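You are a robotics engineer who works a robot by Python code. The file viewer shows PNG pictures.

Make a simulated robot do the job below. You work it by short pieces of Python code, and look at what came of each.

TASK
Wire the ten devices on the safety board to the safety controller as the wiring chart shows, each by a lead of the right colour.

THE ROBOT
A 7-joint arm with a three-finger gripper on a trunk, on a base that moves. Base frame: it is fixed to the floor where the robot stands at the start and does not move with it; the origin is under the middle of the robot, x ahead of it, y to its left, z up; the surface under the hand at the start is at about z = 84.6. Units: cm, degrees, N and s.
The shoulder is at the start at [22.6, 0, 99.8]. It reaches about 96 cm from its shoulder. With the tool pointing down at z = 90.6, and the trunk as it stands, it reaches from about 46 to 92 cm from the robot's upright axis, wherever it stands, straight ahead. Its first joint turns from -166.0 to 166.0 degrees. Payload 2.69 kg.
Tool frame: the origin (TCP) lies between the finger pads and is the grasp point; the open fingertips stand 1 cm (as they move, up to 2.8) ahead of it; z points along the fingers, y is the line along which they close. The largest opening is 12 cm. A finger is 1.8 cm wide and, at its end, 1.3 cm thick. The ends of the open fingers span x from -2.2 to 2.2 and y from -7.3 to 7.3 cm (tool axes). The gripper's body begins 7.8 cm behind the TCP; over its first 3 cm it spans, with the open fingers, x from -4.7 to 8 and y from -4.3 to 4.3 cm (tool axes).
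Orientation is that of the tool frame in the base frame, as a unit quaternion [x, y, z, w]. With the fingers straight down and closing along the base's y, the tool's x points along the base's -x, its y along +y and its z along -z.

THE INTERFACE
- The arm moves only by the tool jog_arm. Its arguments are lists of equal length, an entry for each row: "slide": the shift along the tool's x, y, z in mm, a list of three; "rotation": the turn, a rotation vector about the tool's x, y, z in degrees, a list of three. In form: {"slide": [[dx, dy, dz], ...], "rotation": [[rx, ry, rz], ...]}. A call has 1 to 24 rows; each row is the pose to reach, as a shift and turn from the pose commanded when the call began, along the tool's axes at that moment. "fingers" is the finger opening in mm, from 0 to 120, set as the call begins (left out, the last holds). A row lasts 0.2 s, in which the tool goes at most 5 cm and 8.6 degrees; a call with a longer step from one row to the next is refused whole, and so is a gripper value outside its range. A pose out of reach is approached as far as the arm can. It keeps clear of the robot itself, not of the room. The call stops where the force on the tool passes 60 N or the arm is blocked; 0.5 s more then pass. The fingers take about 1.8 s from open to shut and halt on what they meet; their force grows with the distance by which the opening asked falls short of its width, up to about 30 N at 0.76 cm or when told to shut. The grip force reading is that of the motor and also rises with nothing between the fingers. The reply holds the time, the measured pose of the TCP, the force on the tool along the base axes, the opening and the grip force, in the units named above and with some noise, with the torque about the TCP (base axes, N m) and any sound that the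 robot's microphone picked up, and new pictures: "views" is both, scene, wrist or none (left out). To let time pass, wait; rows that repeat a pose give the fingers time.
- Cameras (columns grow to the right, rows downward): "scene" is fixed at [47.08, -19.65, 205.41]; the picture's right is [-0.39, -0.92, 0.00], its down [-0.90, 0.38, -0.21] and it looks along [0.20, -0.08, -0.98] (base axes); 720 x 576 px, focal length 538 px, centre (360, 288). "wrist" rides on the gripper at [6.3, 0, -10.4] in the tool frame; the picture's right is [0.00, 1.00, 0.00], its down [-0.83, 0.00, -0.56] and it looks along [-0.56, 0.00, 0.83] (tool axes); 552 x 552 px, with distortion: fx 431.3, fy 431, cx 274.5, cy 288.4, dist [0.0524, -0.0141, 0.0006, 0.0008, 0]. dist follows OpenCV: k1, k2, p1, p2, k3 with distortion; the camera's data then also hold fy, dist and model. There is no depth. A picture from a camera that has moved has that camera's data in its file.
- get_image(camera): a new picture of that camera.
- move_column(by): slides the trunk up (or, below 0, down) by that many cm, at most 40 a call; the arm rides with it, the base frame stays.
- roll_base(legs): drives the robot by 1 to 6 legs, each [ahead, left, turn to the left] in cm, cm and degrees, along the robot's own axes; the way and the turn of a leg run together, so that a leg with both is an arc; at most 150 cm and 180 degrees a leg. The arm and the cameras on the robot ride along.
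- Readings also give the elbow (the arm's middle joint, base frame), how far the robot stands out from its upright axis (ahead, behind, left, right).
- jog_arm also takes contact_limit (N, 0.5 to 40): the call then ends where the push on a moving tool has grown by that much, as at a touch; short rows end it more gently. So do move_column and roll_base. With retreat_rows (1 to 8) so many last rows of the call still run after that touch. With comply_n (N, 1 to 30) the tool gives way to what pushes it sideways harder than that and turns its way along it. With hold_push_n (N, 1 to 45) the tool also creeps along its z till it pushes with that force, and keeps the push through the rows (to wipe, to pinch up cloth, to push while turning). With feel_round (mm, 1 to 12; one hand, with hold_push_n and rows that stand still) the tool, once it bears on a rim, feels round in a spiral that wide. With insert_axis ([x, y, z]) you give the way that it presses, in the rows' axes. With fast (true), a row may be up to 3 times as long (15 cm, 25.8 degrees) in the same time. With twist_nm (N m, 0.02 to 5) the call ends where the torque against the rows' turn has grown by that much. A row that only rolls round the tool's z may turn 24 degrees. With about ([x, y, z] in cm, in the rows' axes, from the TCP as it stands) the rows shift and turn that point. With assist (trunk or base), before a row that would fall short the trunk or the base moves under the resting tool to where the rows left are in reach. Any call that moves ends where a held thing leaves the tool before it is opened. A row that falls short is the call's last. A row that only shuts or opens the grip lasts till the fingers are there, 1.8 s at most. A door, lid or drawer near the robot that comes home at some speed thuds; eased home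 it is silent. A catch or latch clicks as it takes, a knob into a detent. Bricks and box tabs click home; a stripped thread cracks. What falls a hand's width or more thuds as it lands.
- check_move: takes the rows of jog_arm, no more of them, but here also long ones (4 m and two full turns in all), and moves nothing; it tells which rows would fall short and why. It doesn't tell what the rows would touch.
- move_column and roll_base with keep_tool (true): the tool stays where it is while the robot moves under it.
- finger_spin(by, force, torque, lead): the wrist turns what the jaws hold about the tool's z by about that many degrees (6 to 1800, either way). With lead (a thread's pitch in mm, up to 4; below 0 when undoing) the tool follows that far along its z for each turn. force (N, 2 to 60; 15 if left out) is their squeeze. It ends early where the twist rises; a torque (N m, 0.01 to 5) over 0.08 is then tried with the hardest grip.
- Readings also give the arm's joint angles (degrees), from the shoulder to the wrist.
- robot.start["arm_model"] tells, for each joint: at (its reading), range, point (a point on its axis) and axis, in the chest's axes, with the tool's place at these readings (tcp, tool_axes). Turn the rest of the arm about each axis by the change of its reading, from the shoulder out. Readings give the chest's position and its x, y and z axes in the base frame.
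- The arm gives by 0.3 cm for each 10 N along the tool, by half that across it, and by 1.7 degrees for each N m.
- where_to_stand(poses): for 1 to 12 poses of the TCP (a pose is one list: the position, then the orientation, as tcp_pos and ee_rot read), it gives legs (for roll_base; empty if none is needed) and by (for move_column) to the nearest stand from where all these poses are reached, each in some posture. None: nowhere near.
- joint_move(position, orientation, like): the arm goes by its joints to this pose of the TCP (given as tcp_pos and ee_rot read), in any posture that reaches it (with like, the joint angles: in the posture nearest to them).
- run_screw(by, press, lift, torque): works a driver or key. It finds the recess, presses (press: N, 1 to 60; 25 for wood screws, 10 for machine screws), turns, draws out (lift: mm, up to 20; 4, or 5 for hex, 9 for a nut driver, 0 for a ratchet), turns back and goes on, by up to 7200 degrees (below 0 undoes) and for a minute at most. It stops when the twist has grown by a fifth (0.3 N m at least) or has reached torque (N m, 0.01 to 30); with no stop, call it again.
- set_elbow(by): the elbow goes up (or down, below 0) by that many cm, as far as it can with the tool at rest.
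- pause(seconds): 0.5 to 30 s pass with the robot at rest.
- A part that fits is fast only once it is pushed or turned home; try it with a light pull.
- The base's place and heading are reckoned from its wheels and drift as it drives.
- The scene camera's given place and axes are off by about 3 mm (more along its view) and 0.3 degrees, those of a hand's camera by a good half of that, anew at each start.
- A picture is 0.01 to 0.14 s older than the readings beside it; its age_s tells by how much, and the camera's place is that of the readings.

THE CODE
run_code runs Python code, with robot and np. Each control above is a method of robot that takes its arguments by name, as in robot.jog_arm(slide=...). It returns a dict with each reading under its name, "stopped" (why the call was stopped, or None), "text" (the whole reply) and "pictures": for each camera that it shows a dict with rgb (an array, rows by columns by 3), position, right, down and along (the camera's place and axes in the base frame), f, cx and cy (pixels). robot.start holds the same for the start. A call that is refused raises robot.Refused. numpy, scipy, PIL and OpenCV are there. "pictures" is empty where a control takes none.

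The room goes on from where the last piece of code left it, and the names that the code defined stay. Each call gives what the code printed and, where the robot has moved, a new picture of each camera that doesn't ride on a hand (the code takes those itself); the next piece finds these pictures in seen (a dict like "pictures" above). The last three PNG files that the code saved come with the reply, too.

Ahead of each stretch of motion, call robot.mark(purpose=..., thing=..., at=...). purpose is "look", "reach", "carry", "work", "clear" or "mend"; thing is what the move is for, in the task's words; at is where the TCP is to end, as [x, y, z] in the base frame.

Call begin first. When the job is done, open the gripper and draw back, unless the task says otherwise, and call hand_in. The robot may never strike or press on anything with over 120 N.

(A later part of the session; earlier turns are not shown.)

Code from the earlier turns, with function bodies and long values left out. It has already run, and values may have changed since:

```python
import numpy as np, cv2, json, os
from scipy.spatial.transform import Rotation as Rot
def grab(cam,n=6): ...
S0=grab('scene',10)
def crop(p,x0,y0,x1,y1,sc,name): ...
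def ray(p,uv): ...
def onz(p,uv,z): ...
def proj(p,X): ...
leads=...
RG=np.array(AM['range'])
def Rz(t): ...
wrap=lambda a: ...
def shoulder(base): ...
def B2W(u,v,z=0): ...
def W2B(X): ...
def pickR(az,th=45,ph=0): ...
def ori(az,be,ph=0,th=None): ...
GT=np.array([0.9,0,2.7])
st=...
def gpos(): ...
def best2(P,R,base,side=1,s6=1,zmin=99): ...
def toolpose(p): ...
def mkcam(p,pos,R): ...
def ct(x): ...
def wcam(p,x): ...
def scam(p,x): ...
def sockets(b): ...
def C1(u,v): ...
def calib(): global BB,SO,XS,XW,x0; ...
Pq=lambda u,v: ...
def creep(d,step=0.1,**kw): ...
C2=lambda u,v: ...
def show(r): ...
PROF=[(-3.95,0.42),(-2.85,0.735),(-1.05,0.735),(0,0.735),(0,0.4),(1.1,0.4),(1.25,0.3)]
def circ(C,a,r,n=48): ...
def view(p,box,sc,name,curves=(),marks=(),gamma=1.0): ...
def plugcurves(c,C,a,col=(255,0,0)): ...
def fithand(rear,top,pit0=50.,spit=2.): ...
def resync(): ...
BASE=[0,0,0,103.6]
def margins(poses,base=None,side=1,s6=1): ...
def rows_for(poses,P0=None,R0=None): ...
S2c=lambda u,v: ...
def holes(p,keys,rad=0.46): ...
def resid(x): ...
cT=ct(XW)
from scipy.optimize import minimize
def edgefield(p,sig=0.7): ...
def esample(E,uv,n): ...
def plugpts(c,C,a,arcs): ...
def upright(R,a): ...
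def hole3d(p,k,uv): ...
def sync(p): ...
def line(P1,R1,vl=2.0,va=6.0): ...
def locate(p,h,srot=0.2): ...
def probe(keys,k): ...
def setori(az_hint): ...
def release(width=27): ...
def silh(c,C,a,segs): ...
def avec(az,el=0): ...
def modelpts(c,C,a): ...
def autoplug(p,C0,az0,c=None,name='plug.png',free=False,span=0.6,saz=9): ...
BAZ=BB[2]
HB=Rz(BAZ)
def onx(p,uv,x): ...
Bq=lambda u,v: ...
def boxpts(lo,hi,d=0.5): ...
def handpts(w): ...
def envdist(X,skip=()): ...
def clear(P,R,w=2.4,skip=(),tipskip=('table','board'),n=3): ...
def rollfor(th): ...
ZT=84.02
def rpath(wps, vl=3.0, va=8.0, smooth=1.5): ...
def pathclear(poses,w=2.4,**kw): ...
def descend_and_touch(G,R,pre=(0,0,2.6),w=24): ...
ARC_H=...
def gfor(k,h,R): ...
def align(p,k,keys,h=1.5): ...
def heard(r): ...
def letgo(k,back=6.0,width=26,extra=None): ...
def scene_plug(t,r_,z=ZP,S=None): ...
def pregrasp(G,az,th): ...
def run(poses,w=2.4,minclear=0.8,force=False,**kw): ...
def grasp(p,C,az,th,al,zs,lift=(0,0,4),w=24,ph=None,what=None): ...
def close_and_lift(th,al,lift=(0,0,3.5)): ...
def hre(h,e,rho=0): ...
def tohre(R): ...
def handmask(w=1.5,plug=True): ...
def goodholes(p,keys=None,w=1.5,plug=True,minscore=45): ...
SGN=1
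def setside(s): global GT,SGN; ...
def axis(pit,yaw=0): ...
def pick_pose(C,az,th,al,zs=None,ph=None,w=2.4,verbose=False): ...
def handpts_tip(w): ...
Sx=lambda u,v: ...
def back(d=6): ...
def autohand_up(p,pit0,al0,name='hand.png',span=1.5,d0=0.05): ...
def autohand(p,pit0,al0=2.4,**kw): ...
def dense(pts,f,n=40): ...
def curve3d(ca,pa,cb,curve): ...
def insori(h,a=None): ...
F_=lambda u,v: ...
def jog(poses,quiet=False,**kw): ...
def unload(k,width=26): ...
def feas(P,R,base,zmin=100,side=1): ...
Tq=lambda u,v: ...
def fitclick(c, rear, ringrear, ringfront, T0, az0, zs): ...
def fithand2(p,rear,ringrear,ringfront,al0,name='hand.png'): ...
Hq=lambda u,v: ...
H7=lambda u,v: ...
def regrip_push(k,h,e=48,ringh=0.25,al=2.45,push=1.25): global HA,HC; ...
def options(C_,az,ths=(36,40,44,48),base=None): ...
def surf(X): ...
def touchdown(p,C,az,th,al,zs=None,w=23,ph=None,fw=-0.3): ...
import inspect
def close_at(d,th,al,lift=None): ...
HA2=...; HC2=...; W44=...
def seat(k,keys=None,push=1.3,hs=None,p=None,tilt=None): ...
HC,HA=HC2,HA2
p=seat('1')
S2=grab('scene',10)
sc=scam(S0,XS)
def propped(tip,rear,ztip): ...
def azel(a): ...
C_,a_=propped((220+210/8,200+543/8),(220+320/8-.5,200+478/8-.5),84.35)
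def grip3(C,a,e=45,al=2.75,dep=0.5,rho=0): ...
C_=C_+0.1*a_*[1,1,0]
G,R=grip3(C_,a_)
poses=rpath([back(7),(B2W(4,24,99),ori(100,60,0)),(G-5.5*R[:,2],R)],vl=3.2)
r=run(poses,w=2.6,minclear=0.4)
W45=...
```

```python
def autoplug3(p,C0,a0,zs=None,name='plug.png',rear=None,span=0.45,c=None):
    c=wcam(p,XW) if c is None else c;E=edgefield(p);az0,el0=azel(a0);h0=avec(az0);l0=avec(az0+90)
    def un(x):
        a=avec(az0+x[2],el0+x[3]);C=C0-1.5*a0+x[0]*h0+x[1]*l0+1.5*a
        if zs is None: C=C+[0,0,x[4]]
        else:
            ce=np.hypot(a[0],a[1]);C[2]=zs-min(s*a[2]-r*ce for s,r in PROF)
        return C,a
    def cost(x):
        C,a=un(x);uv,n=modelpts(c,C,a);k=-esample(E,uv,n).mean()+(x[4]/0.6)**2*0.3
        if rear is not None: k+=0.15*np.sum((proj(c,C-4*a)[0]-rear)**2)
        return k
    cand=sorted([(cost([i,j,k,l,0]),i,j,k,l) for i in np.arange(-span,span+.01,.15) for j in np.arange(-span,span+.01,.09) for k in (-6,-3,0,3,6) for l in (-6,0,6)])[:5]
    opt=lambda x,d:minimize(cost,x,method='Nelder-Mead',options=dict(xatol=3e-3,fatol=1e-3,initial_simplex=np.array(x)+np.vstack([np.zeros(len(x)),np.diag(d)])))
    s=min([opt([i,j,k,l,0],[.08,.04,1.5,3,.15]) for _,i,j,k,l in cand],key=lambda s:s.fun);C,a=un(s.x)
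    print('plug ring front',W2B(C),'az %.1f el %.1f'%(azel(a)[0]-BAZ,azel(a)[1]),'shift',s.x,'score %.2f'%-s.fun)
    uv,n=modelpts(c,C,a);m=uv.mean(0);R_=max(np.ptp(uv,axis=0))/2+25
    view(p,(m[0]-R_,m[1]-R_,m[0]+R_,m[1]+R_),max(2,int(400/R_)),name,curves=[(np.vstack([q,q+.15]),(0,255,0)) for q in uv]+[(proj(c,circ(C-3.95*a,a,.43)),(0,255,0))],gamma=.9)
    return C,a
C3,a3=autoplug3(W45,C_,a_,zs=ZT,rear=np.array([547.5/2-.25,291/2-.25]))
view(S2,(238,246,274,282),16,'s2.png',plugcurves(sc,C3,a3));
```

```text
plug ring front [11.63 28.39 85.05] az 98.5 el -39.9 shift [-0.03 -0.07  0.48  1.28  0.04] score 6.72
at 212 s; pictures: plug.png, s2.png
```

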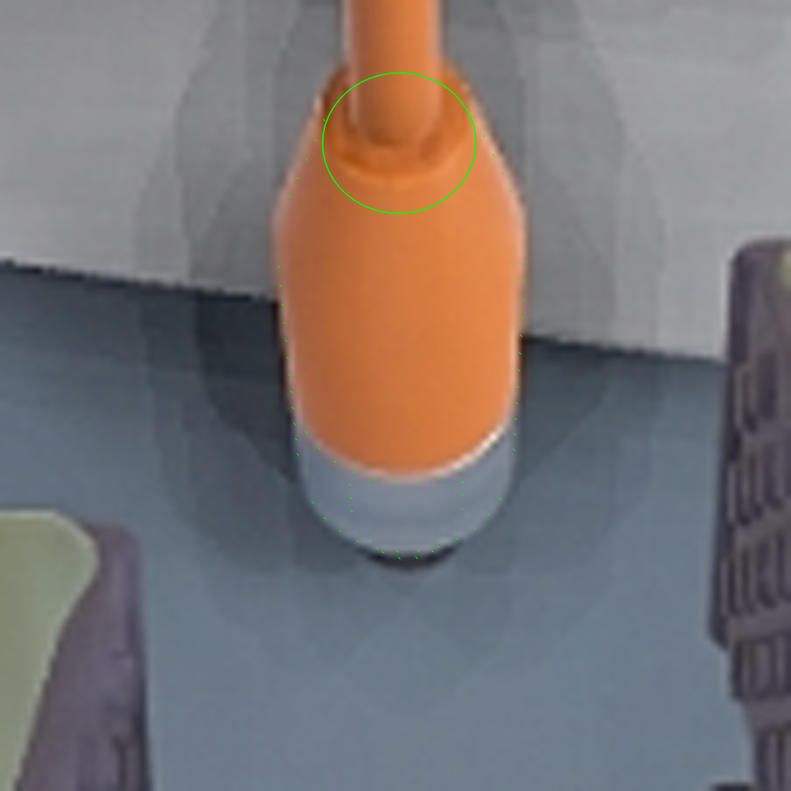

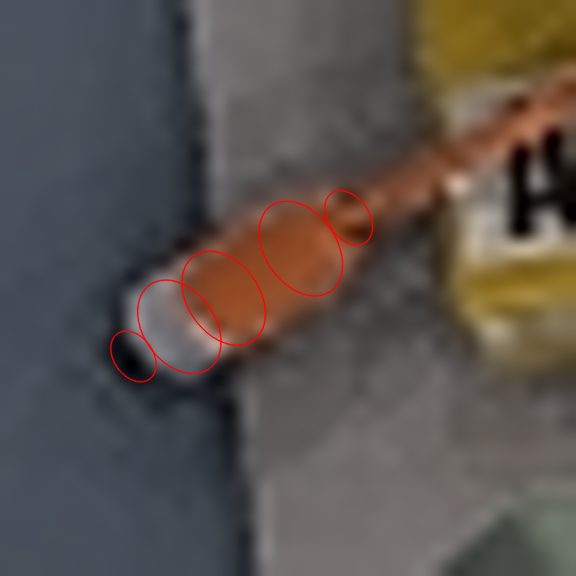

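```python
rear=proj(wcam(W45,XW),C3-4*a3)[0]+np.array([-4,-33])/7
C3,a3=autoplug3(W45,C3,a3,zs=ZT,rear=rear,span=0.15)
sync(W45);G,R=grip3(C3,a3,e=43,al=2.75,dep=0.45);print(W2B(G),clear(G-R@GT,R,2.4,tipskip=(),n=4))
poses=rpath([(G+[0,0,2.2]+0.3*avec(azel(a3)[0]),R),(G,R)],vl=1.8)
r=run(poses,w=2.4,minclear=0.2,fingers=24,contact_limit=4)
q=grab('wrist',1);view(q,(170,100,390,320),4,'touch.png',plugcurves(wcam(q,XW),C3,a3));Pc,Rc=toolpose(q);print(Pc+Rc@GT-G)
```

```text
plug ring front [11.63 28.46 85.  ] az 98.8 el -36.4 shift [ 0.   -0.01  0.27  3.58 -0.01] score 6.63
[12.01 26.   86.27] [(0.3, 'tips', 'A'), (1.52, 'tips', 'board'), (1.85, 'palm', 'Atop'), (2.1, 'tips', 'table')]
5 rows; clear (0.3, 'tips', 'A', 4) margins [16, 17, 18, 19, 20]
every row is in reach
t 215.1 tcp [86.3, -9.7, 89.05] F [0.0, 0.4, 0.6] T [-0.04, 0.01, 0.0] grip 2.41 0.0 q [-20.4, 101.6, 91.4, 61.7, 84.1, 97.8, 54.1] elb [56.84, 9.06, 109.14]
   err [-0.14  0.09 -0.01] [-0.46 -0.   -0.27]
[0.1  0.05 0.01]
at 215 s; pictures: scene, plug.png, touch.png
```

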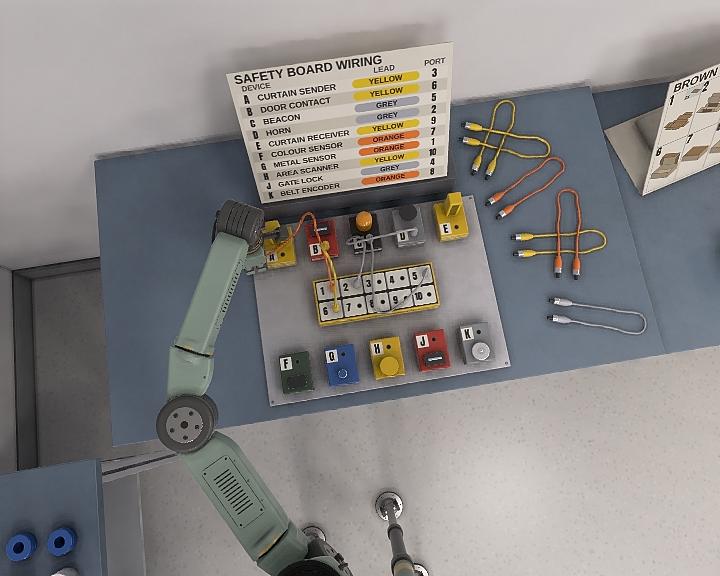

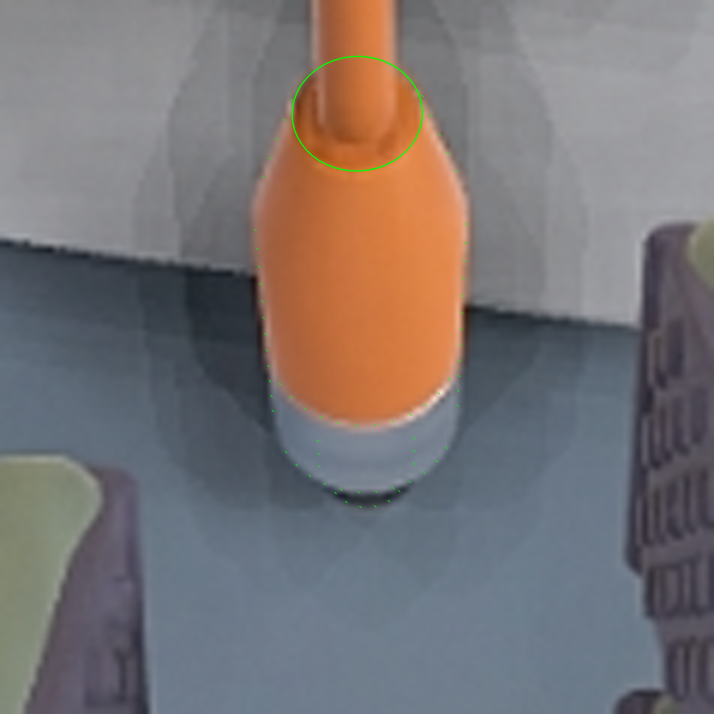

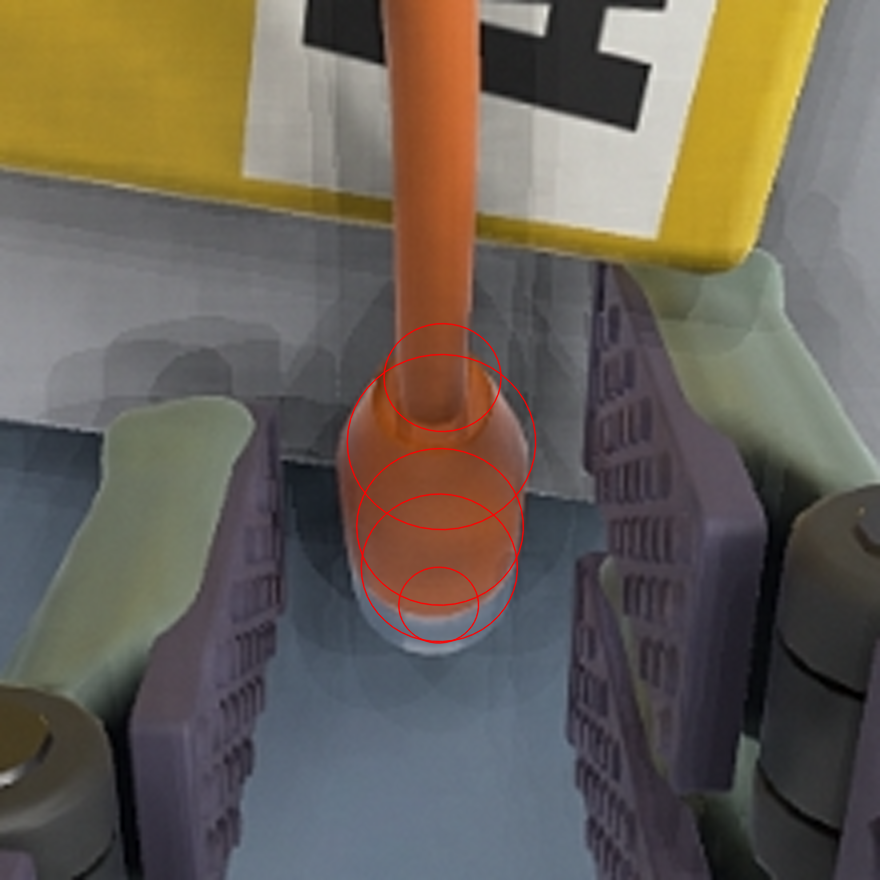

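```python
robot.mark(purpose='carry',thing='orange lead, second plug to metal sensor G',at=[float(v) for v in np.round(SO['G']+[0,0,4],1)])
r=jog([(st['P'],st['R'])],fingers=0)
W46=grab('wrist',1);view(W46,(232,155,328,285),7,'h.png')
C0=GT+axis(43)*2.7-np.array([np.sin(np.radians(43)),0,np.cos(np.radians(43))])*0.55
view(W46,(232,155,328,285),7,'h2.png',plugcurves(cT,C0,axis(43)));
```

```text
t 215.9 tcp [86.19, -9.8, 88.98] F [0.0, 0.1, -0.1] T [0.02, 0.02, -0.02] grip 1.46 29.3 q [-20.2, 101.7, 91.5, 61.7, 84.2, 97.9, 53.7] elb [56.74, 8.82, 108.92]
   extra {'mean force': [-0.02, 0.2, 0.0]} 
   err [-0.25 -0.01 -0.08] [-0.32 -0.2   0.13]
at 216 s; pictures: scene, h.png, h2.png
```

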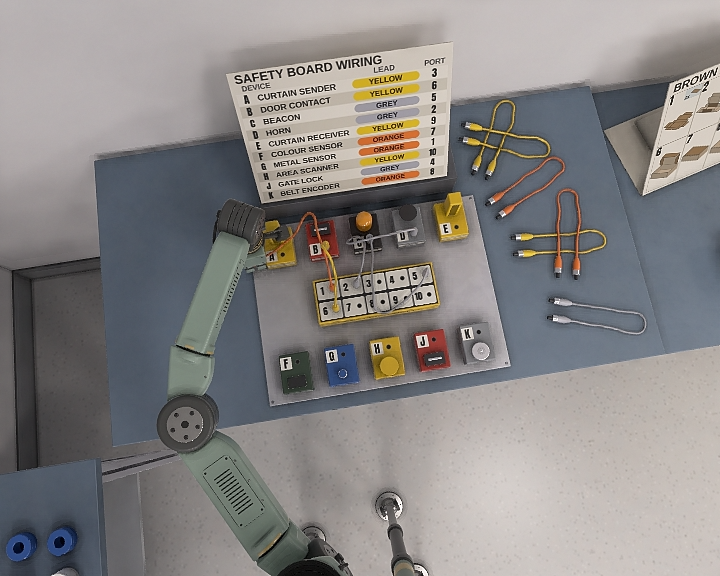

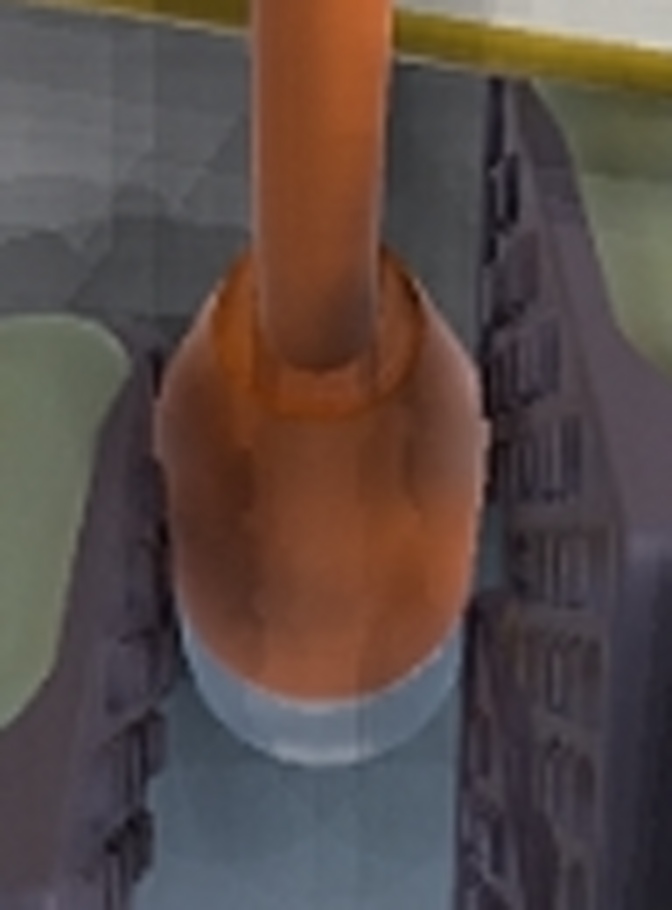

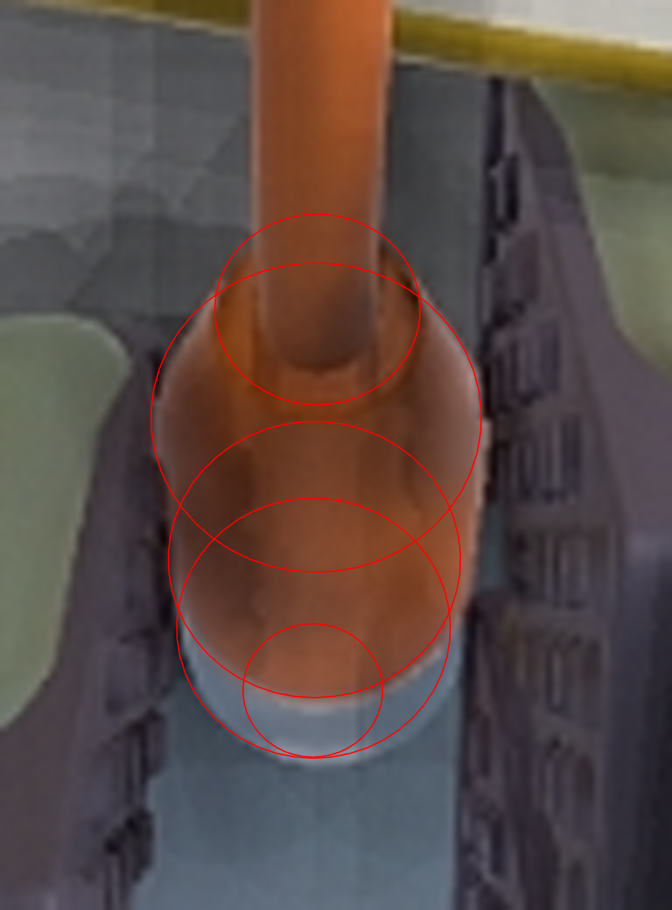

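```python
H7=lambda u,v:np.array([232+(u+.5)/7-.5,155+(v+.5)/7-.5])
HC,HA=fithand2(W46,H7(319,323),[H7(322,703),H7(230,668),H7(415,664)],[H7(322,768),H7(230,728),H7(415,725)],2.72)
def autohand2(p,C0,a0,span=3.,name='hand.png',sal=0.2):
    E=edgefield(p);pit0=np.degrees(np.arcsin(a0[2]));n0=np.array([a0[2],0,-a0[0]])*SGN;al0=(C0-GT)@a0;d0=-(C0-GT)@n0
    def un(x):
        a=axis(x[0],x[1]);n=np.array([a[2],0,-a[0]])*SGN;return GT+a*x[2]-n*x[3]+[0,x[4],0],a
    def cost(x):
        C,a=un(x);uv,n=plugpts(cT,C,a,ARC_H)
        return -esample(E,uv,n).mean()+0.08*((x[2]-al0)/sal)**2+0.02*(x[4]/0.1)**2+0.1*((x[0]-pit0)/span)**2+0.04*(x[1]+.3)**2+0.05*((x[3]-d0)/0.15)**2
    cand=sorted([(cost([pi,ya,al0,d,0.02]),pi,ya,d) for pi in np.arange(pit0-span,pit0+span+.1,0.6) for ya in (-1,0,1) for d in np.arange(d0-0.15,d0+0.16,0.03)])[:5]
    res=[minimize(cost,[pi,ya,al0,d,0.02],method='Nelder-Mead',options=dict(xatol=3e-3,fatol=1e-3,initial_simplex=np.array([pi,ya,al0,d,0.02])+np.vstack([np.zeros(5),np.diag([.6,.6,.12,.025,.025])]))) for _,pi,ya,d in cand]
    s=min(res,key=lambda s:s.fun);C,a=un(s.x);print('in hand: pitch %.1f yaw %.1f along %.2f depth %.2f y %.2f'%tuple(s.x),'score %.2f'%-s.fun,C)
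    view(p,(232,155,328,285),5,name,curves=[(proj(cT,circ(C+a*s_,a,r)),(255,0,0)) for s_,r in ((0,.745),(-1.1,.745),(-4.0,.43))],gamma=0.8)
    return C,a
print(autohand2(W46,HC,HA))
for h in (-110,-100,-90,-80):
    Ri=insori(h);print(h,clear(SO['G']-Ri@HC,Ri,1.5),clear(SO['G']-Ri@HC,Ri,2.6,tipskip=('G',),n=1),feas(SO['G']-Ri@HC,Ri,BASE))
Ri=insori(-98)
wps=[(gpos()+HB@[-0.3,0.8,3.5],st['R']),(B2W(3,26,95),ori(85,50,0)),(B2W(-9,15,97.5),Ri),(gfor('G',5.0,Ri),Ri)]
poses=rpath(wps,vl=3.0)
r=run(poses,w=1.5,minclear=0.25)
if r:
    W47=grab('wrist',1);crop(W47,0,0,552,552,2,'w.png');S2=grab('scene',1);crop(S2,190,190,400,390,5,'s.png');HC2,HA2=autohand2(W47,HC,HA)
```

```text
pitch 43.7 yaw 0.5 along 2.81 depth 0.56 y 0.02 [-0.08 -0.4   0.32  1.41  1.48  2.1   0.45  0.4   0.72  0.36]
in hand: pitch 43.3 yaw 0.5 along 2.78 depth 0.56 y 0.02 score 6.17 [-1.51  0.04  4.2 ]
(array([-1.51,  0.04,  4.2 ]), array([-0.73,  0.01,  0.69]))
-110 [(0.55, 'tips', 'G'), (1.31, 'tips', 'Gtop'), (3.64, 'links', 'G')] [(0.76, 'tips', 'Gtop')] 35
-100 [(0.55, 'tips', 'G'), (1.39, 'tips', 'Gtop'), (3.6, 'links', 'Gtop')] [(0.84, 'tips', 'Gtop')] 31
-90 [(0.55, 'tips', 'G'), (1.34, 'tips', 'Gtop'), (3.06, 'links', 'Gtop')] [(0.79, 'tips', 'Gtop')] 25
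-80 [(0.55, 'tips', 'G'), (1.17, 'tips', 'Gtop'), (2.5, 'links', 'Gtop')] [(0.62, 'tips', 'Gtop')] 19
15 rows; clear (0.67, 'tips', 'A', 0) margins [19, 17, 17, 15, 16, 17, 18, 22, 25, 27, 31, 33, 35, 33, 31]
every row is in reach
t 219.4 tcp [59.54, -18.18, 97.2] F [0.2, -0.1, -0.1] T [0.0, 0.02, 0.0] grip 1.46 29.8 q [-49.9, 81.6, 66.2, 114.9, 55.1, 81.2, 43.1] elb [48.07, 24.93, 97.77]
   err [-0.26  0.1   0.01] [-0.21  0.01 -0.03]
in hand: pitch 43.0 yaw 0.8 along 2.82 depth 0.54 y 0.02 score 6.03 [-1.53  0.06  4.23]
at 220 s; pictures: scene, w.png, s.png, hand.png
```

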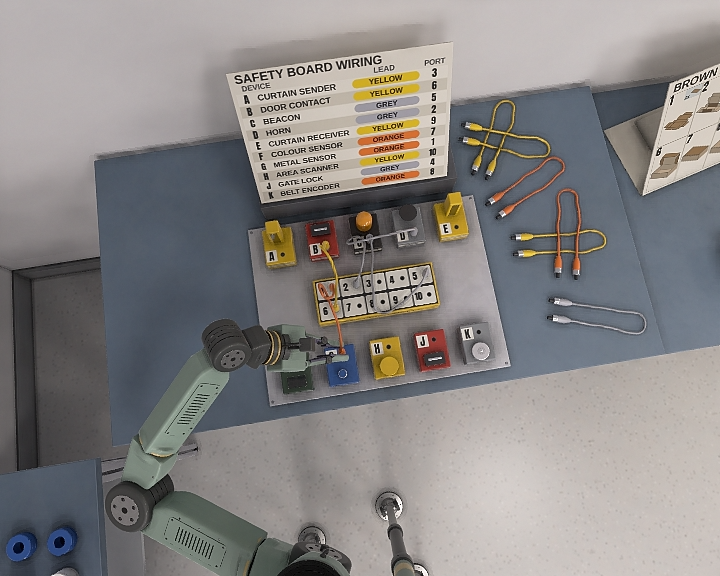

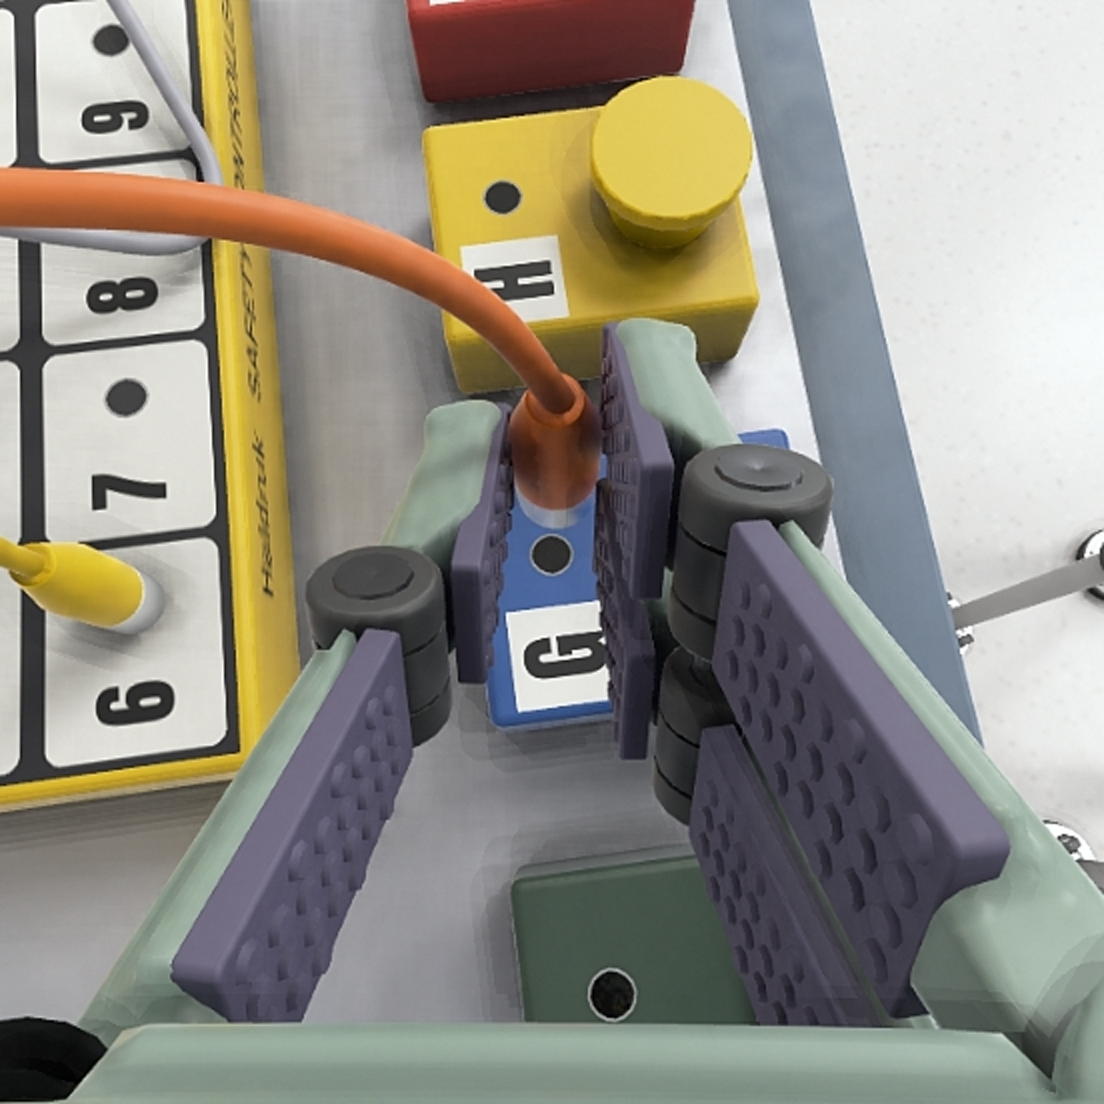

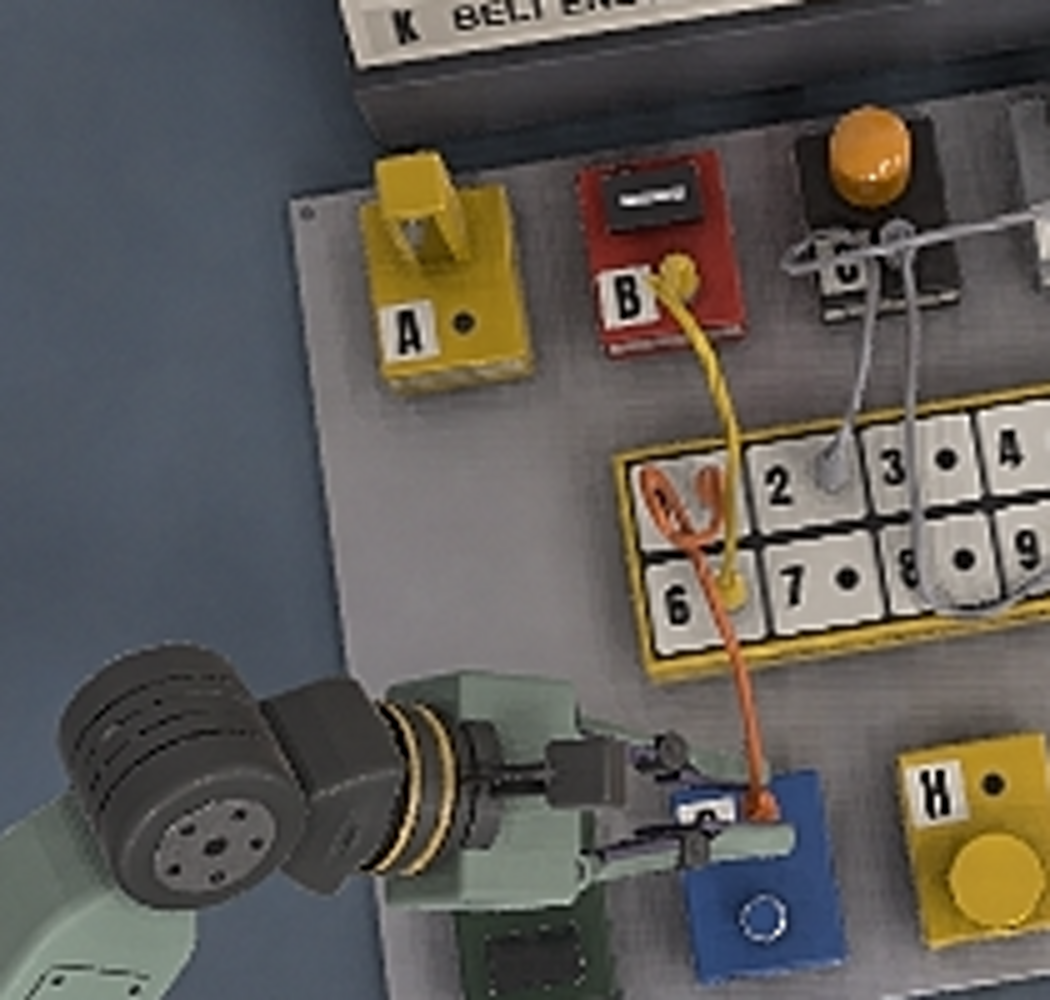

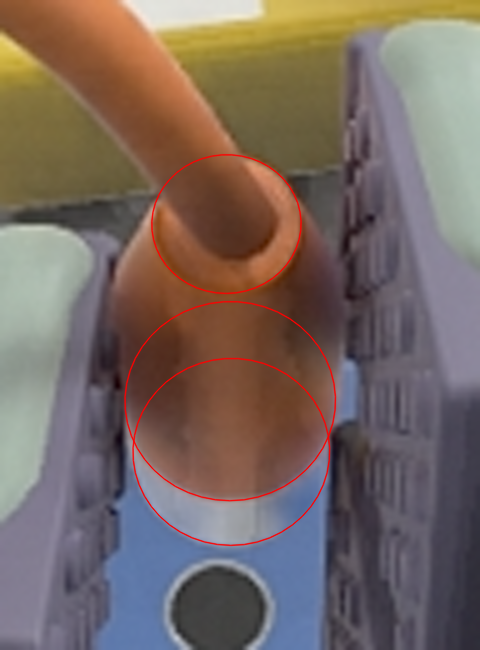

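```python
HC,HA=(HC+HC2)/2,(HA+HA2)/np.linalg.norm(HA+HA2)
r=align(W47,'G',None)
p=seat('G');print(heard(st['last']))
view(p,(120,60,440,380),3,'w.png');S2=grab('scene',3);fs=view(S2,(240,200,480,400),5,'s.png')
```

```text
holes {'F': ([0.17, -0.16], 106), 'G': ([0.14, -0.16], 89), 'H': ([0.11, -0.18], 98), '7': ([0.13, -0.2], 85), '9': ([0.14, -0.22], 86)}
locate shift [-0.14  0.15 -0.03  0.05  0.02  0.09] res 0.42
now: ring - hole [-0.1   0.07  5.06] axis [-0.  0. -1.]
t 220.9 tcp [59.74, -18.26, 93.42] F [-0.6, 0.1, -0.2] T [-0.02, 0.01, 0.0] grip 1.46 29.6 q [-51.0, 78.4, 70.0, 116.2, 58.6, 79.9, 45.1] elb [47.45, 25.62, 95.71]
   err [-0.06 -0.01 -0.26] [ 0.19  0.03 -0.12]
holes {'H': ([0.16, 0.05], 114), '7': ([0.09, 0.07], 105)}
locate shift [-0.12  0.02  0.09 -0.01 -0.06 -0.08] res 0.13
ring - hole [0.02 0.01 1.39]
t 223.0 tcp [59.64, -18.25, 92.73] F [0.9, -0.4, 1.9] T [-0.05, -0.01, 0.01] grip 1.46 29.5 q [-51.3, 77.8, 70.7, 116.4, 59.2, 79.7, 45.5] elb [47.44, 25.68, 95.11]
   err [-0.17  0.02 -0.05] [-0.08  0.03 -0.08]
finger gap 0.55, tilt 0 -> 0.55
t 225.7 tcp [59.6, -18.21, 91.79] F [-0.1, -1.7, 24.8] T [-0.49, 0.16, 0.03] grip 1.54 29.5 q [-52.1, 75.9, 71.9, 116.8, 60.1, 78.8, 47.0] elb [46.6, 25.79, 94.16]
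   extra {'heard': 'snap'} 
   err [-0.21  0.06  0.91] [-1.49 -0.    0.05]
snap
at 226 s; pictures: scene, w.png, s.png
```

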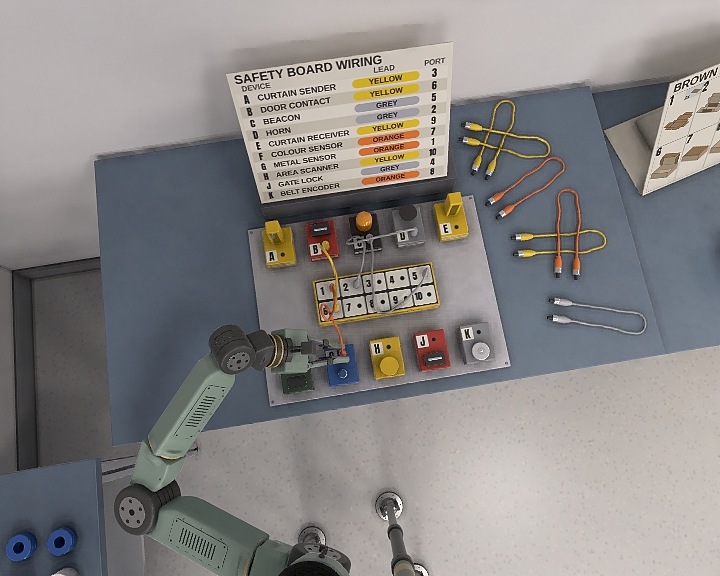

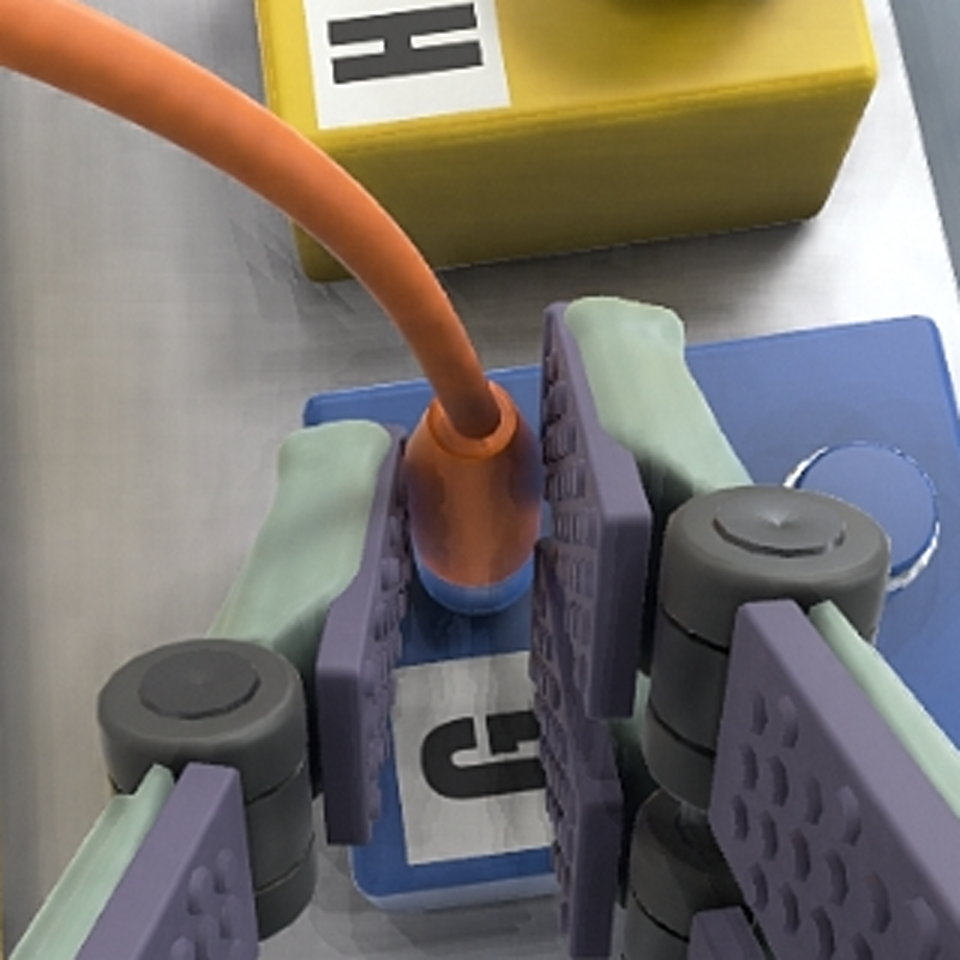

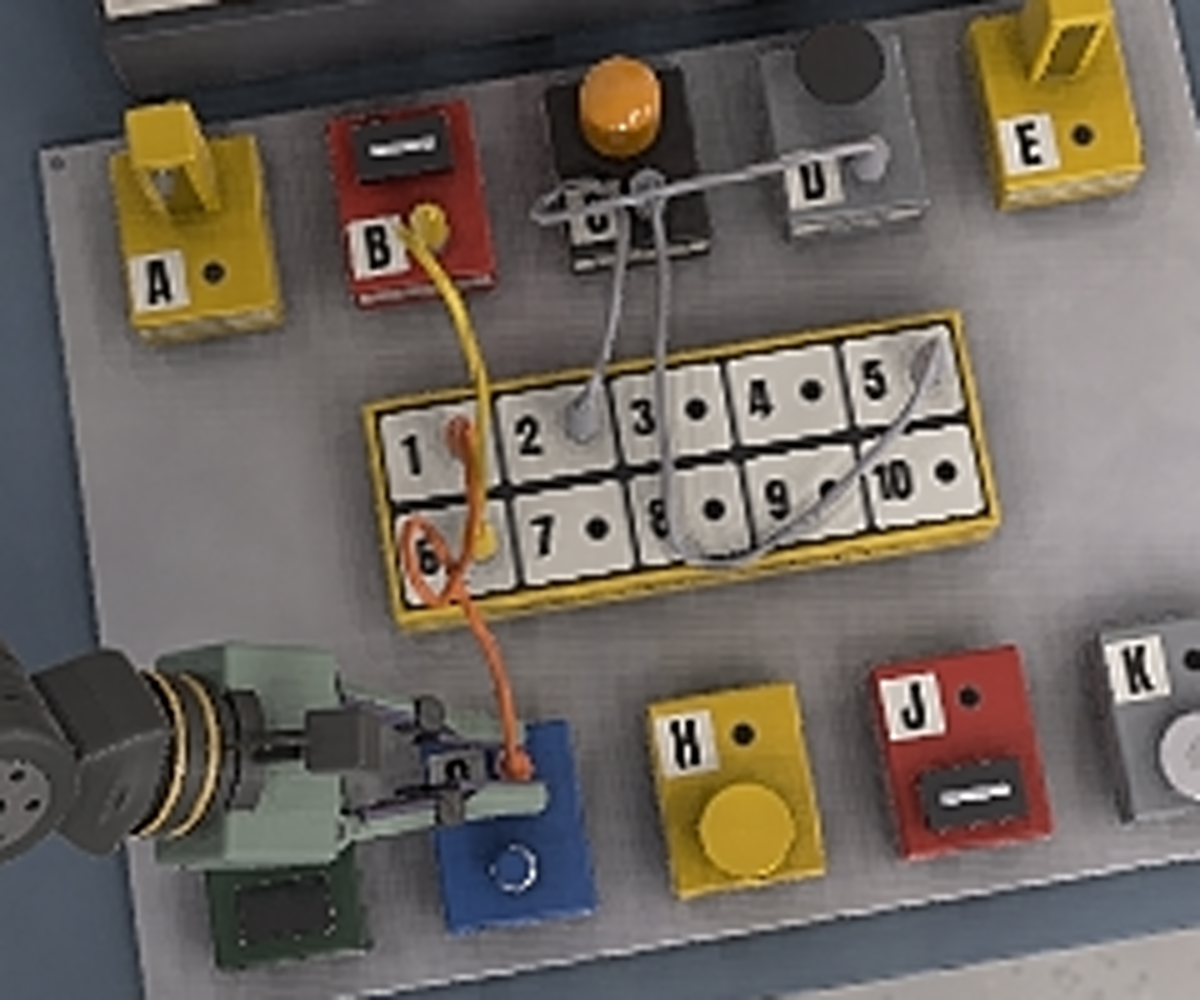

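```python
def bs(u,v,hd=-BAZ,z=103.6):
    X=B2W(u,v,0);return [X[0],X[1],hd+BAZ,z]
PK={}
for k in ('g3','o3','y4','o2','y2','y3'):
    for j in (0,1):
        C_,az=scene_plug(*leads[k][j]);PK[k,j]=(C_,az);print(k,j,W2B(C_),round(wrap(az-BAZ)))
import time
t=time.time();print(feas(SO['4']+[0,0,4]-hre(-45,40)@GT,hre(-45,40),bs(-60,-20)),time.time()-t)
```

```text
g3 0 [ -7.66 -39.34  84.76] 72
g3 1 [-11.56 -38.07  84.76] 72
o3 0 [ -1.38 -41.81  84.76] 164
o3 1 [ -2.52 -45.79  84.76] 163
y4 0 [  8.49 -34.18  84.76] 83
y4 1 [  4.51 -33.72  84.76] 85
o2 0 [ 18.13 -30.    84.76] 115
o2 1 [ 14.48 -31.78  84.76] 115
y2 0 [ 38.61 -28.45  84.76] 69
y2 1 [ 34.82 -27.06  84.76] 69
y3 0 [ 26.72 -27.98  84.76] 148
y3 1 [ 25.02 -31.08  84.76] 145
14 0.0034477710723876953
at 226 s; pictures: none, as the robot has not moved
```

```python
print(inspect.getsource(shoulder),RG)
def pm(k,j,base,th=40,sg=1,side=1,s6=1):
    C_,az=PK[k,j];R=pickR(az,th,14*sg);R=R if sg>0 else R@Rz(180)
    G=C_-2.6*avec(az);return int(min(best2(G+[0,0,dz]-R@GT,R,base,side,s6,95)[0] for dz in (0,6)))
def im(k,h,base,e=42,side=1,s6=1,rho=0):
    R=hre(h,e,rho);GT_=np.array([0.9 if rho==0 else -.9,0,2.7]);return int(min(best2(SO[k]+[0,0,2.6+dz]-R@GT_,R,base,side,s6,94)[0] for dz in (0,5)))
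hs_=(-150,-120,-90,-60,-30,0,30,60,90,120)
for uvh in ((-58,-20,13.7),(-66,-20,13.7),(-72,-15,13.7),(-66,-30,13.7),(-66,-10,0)):
    b=bs(*uvh);print('BASE',uvh)
    for side in (1,-1):
        print(' side',side,'picks',{k:pm(k,0,b,side=side) for k in ('g3','o3','y4','o2','y2','y3')})
    for k in ('J','K','H','4','9','E','3','7','F','A'):
        print('   ',k,[im(k,h,b) for h in hs_],[im(k,h,b,side=-1) for h in hs_])
```

```text
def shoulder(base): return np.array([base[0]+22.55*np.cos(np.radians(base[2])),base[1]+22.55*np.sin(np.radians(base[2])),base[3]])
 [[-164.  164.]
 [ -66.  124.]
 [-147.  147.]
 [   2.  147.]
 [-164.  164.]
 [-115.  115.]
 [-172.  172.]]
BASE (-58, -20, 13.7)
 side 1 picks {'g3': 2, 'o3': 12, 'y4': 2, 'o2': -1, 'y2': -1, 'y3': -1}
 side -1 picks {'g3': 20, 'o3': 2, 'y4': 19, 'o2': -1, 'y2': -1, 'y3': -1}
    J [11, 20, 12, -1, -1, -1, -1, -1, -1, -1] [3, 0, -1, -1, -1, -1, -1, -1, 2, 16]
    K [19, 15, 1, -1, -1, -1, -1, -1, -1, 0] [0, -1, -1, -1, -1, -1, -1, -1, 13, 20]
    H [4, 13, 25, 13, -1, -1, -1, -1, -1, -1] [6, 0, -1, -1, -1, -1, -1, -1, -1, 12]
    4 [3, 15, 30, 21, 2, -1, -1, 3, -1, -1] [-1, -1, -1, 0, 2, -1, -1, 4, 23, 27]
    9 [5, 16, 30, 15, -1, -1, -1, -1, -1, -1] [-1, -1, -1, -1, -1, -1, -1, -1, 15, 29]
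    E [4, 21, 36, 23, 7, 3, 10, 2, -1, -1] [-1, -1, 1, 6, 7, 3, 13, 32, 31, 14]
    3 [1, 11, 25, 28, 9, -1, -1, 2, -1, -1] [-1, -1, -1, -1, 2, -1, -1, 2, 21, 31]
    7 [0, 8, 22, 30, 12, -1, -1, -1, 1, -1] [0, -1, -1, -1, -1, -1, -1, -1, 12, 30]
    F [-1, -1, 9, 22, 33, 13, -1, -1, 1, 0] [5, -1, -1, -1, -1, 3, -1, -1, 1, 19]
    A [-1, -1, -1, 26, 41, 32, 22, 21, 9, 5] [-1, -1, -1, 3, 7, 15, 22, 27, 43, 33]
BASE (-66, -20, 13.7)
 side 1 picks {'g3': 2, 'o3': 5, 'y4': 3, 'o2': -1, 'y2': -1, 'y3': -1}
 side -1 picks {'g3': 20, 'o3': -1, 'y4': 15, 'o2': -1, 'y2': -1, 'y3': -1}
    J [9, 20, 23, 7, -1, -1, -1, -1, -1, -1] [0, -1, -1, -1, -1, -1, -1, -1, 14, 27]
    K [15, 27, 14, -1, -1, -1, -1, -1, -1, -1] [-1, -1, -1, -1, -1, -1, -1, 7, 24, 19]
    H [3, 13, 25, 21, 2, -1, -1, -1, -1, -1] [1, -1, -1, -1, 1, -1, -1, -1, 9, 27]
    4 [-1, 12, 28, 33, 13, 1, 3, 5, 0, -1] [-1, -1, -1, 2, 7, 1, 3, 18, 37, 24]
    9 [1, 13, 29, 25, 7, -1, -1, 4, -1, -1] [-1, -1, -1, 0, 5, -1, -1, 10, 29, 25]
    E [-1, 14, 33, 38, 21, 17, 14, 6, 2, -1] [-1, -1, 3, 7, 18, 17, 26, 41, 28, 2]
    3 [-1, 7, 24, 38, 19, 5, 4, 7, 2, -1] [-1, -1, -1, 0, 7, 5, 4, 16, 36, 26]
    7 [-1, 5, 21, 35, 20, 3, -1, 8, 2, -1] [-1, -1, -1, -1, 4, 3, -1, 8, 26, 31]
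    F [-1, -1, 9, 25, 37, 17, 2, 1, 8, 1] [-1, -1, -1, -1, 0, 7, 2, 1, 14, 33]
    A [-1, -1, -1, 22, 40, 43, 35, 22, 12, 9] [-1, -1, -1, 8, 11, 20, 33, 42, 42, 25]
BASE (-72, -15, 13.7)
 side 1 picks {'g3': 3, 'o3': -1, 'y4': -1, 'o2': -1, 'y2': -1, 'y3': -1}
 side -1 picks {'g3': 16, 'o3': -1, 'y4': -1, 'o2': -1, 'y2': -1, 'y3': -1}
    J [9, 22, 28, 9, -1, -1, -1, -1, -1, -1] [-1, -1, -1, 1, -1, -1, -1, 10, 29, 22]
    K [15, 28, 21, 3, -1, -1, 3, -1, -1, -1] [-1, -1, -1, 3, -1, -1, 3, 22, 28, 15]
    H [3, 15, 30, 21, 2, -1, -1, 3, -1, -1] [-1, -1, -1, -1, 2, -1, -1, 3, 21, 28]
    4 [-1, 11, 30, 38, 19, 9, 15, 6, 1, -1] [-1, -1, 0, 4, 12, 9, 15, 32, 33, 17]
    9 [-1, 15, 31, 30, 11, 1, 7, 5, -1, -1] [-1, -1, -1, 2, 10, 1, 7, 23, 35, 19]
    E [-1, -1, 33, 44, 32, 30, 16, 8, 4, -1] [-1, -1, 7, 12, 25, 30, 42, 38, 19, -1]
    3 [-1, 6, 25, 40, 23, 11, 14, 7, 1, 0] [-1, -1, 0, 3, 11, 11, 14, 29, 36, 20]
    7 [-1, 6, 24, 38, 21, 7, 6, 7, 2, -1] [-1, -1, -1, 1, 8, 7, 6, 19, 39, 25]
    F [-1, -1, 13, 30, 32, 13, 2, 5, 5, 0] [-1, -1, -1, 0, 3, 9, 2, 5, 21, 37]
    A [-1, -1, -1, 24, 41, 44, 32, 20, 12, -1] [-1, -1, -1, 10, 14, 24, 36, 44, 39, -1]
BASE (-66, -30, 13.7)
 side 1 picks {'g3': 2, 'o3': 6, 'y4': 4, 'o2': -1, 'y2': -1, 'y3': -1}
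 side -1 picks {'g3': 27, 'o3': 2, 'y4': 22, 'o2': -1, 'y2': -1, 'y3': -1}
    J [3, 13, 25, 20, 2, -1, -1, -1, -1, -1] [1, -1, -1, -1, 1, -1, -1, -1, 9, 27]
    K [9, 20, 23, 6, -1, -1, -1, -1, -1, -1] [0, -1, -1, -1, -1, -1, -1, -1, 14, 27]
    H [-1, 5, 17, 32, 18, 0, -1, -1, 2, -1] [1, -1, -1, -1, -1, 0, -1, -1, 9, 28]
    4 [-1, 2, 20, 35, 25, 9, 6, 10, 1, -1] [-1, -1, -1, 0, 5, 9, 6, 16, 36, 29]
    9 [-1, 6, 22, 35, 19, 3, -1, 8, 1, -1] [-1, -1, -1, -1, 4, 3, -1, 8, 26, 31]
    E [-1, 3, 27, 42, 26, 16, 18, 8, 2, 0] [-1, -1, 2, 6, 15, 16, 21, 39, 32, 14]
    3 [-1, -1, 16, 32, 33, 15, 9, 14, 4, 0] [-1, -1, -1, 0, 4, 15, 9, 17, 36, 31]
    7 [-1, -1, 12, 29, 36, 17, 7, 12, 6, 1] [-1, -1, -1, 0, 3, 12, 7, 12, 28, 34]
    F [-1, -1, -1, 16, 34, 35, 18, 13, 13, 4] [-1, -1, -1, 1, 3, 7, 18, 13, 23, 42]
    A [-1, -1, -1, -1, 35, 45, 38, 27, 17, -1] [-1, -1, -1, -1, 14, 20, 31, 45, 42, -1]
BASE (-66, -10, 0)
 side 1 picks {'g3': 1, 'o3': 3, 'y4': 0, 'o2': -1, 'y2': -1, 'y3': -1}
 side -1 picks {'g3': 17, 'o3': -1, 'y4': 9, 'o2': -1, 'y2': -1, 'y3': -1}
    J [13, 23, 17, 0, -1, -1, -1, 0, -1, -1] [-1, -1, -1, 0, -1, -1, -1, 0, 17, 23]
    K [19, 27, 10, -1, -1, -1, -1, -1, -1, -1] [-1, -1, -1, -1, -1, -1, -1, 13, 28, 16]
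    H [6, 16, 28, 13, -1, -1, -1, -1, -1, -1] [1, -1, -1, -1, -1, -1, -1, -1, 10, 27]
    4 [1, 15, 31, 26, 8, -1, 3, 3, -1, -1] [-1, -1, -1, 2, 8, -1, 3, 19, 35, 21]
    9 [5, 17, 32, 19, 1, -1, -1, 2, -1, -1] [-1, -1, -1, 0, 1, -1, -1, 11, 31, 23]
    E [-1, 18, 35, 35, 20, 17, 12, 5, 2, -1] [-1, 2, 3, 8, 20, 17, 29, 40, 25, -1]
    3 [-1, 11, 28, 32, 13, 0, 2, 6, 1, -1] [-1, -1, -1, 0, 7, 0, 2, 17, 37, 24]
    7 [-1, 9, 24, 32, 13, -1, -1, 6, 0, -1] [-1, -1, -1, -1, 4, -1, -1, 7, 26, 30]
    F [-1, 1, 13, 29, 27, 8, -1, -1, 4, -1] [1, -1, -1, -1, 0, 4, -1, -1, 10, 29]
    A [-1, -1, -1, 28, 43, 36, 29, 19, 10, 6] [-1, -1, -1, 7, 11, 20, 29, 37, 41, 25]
at 226 s; pictures: none, as the robot has not moved
```

```python
def pmq(k,j,base,th=40,sg=1,side=1,s6=1):
    C_,az=PK[k,j];R=pickR(az,th,14*sg);R=R if sg>0 else R@Rz(180)
    G=C_-2.6*avec(az);return best2(G-R@np.array([.9*sg,0,2.7]),R,base,side,s6,95)
for k,j in (('o3',0),('y4',1),('g3',1),('o2',1),('y2',1),('y3',1)):
    for side in (1,-1):
        for sg in (1,-1):
            res=[]
            for u in (-56,-62,-68,-74):
                for v in range(-70,11,10):
                    for hd in (0,):
                        m,q,E=pmq(k,j,bs(u,v,hd),38,sg,side);res.append((int(m),u,v,hd,None if q is None else np.round(q).astype(int).tolist()))
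            res.sort(key=lambda t:-t[0]);print(k,'side',side,'sg',sg,res[0],[r_[:3] for r_ in res[1:5]])
```

```text
o3 side 1 sg 1 (20, -56, -10, 0, [-6, 104, 105, 79, 36, 93, -46]) [(19, -56, -20), (19, -56, 0), (17, -56, -30), (16, -62, -20)]
o3 side 1 sg -1 (11, -56, -20, 0, [-6, 112, 112, 86, 41, 103, 121]) [(10, -56, -30), (10, -56, -10), (9, -62, -30), (8, -56, -50)]
o3 side -1 sg 1 (19, -56, -70, 0, [12, 103, -102, 84, -39, 96, 89]) [(17, -56, -60), (16, -56, -50), (15, -62, -70), (15, -62, -60)]
o3 side -1 sg -1 (31, -56, -70, 0, [29, 89, -87, 101, -51, 83, -99]) [(29, -56, -60), (28, -62, -70), (26, -62, -60), (25, -68, -70)]
y4 side 1 sg 1 (16, -74, -70, 0, [-51, 105, 108, 73, 105, 98, 82]) [(15, -68, -70), (14, -74, -60), (13, -56, -70), (13, -62, -70)]
y4 side 1 sg -1 (25, -74, -70, 0, [-70, 97, 94, 98, 123, 90, -119]) [(22, -62, -70), (22, -68, -70), (20, -74, -60), (18, -68, -60)]
y4 side -1 sg 1 (35, -62, -40, 0, [67, 87, -85, 106, -55, 78, 136]) [(35, -74, -50), (34, -68, -40), (32, -56, -30), (32, -68, -50)]
y4 side -1 sg -1 (45, -74, -70, 0, [26, 78, -77, 98, -101, 64, -21]) [(44, -74, -40), (43, -74, -60), (41, -74, -50), (41, -74, -30)]
g3 side 1 sg 1 (14, -74, -70, 0, [-78, 108, 98, 121, 108, 101, 71]) [(13, -68, -70), (9, -56, -30), (9, -74, -60), (8, -56, -20)]
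g3 side 1 sg -1 (11, -74, -70, 0, [-96, 82, 83, 136, 132, 101, -109]) [(9, -74, 10), (7, -56, -10), (7, -56, 0), (7, -68, 10)]
g3 side -1 sg 1 (34, -74, -30, 0, [89, 88, -86, 109, -53, 81, 131]) [(28, -68, -30), (28, -74, -40), (28, -74, -20), (27, -56, -20)]
g3 side -1 sg -1 (36, -74, -10, 0, [104, 85, -83, 97, -58, 79, -86]) [(35, -68, -10), (34, -62, -10), (32, -74, -20), (31, -56, -10)]
o2 side 1 sg 1 (12, -56, -70, 0, [-48, 110, 122, 64, 84, 103, 64]) [(12, -62, -70), (11, -62, -60), (9, -56, -60), (9, -62, -50)]
o2 side 1 sg -1 (24, -74, -70, 0, [-28, 96, 112, 26, 108, 90, -117]) [(20, -68, -70), (20, -74, -60), (18, -74, -50), (17, -62, -70)]
o2 side -1 sg 1 (31, -56, -70, 0, [10, 93, -92, 64, -47, 83, 120]) [(30, -56, -60), (27, -56, -50), (25, -62, -70), (25, -62, -60)]
o2 side -1 sg -1 (45, -56, -70, 0, [24, 78, -76, 93, -80, 70, -55]) [(43, -56, -60), (42, -62, -70), (42, -62, -60), (40, -56, -50)]
y2 side 1 sg 1 (29, -56, -70, 0, [-37, 94, 99, 33, 120, 84, 116]) [(24, -56, -60), (20, -56, -50), (18, -56, -40), (16, -56, -30)]
y2 side 1 sg -1 (34, -56, -70, 0, [-60, 88, 84, 68, 130, 75, -85]) [(34, -62, -70), (33, -62, -60), (32, -56, -60), (32, -68, -50)]
y2 side -1 sg 1 (35, -56, -40, 0, [33, 88, -83, 56, -59, 77, 136]) [(32, -56, -30), (31, -56, -50), (28, -56, -70), (27, -56, -60)]
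y2 side -1 sg -1 (48, -56, -50, 0, [32, 76, -71, 86, -104, 67, -26]) [(47, -56, -70), (47, -56, -60), (47, -62, -50), (46, -56, -40)]
y3 side 1 sg 1 (-1, -56, -70, 0, None) [(-1, -56, -60), (-1, -56, -50), (-1, -56, -40), (-1, -56, -30)]
y3 side 1 sg -1 (9, -56, -60, 0, [-20, 100, 133, 24, 79, 106, -145]) [(7, -56, -50), (5, -56, -40), (-1, -56, -70), (-1, -56, -30)]
y3 side -1 sg 1 (-1, -56, -70, 0, None) [(-1, -56, -60), (-1, -56, -50), (-1, -56, -40), (-1, -56, -30)]
y3 side -1 sg -1 (19, -56, -50, 0, [11, 102, -126, 37, -16, 95, -133]) [(18, -56, -60), (15, -56, -40), (3, -56, -30), (-1, -56, -70)]
at 226 s; pictures: none, as the robot has not moved
```

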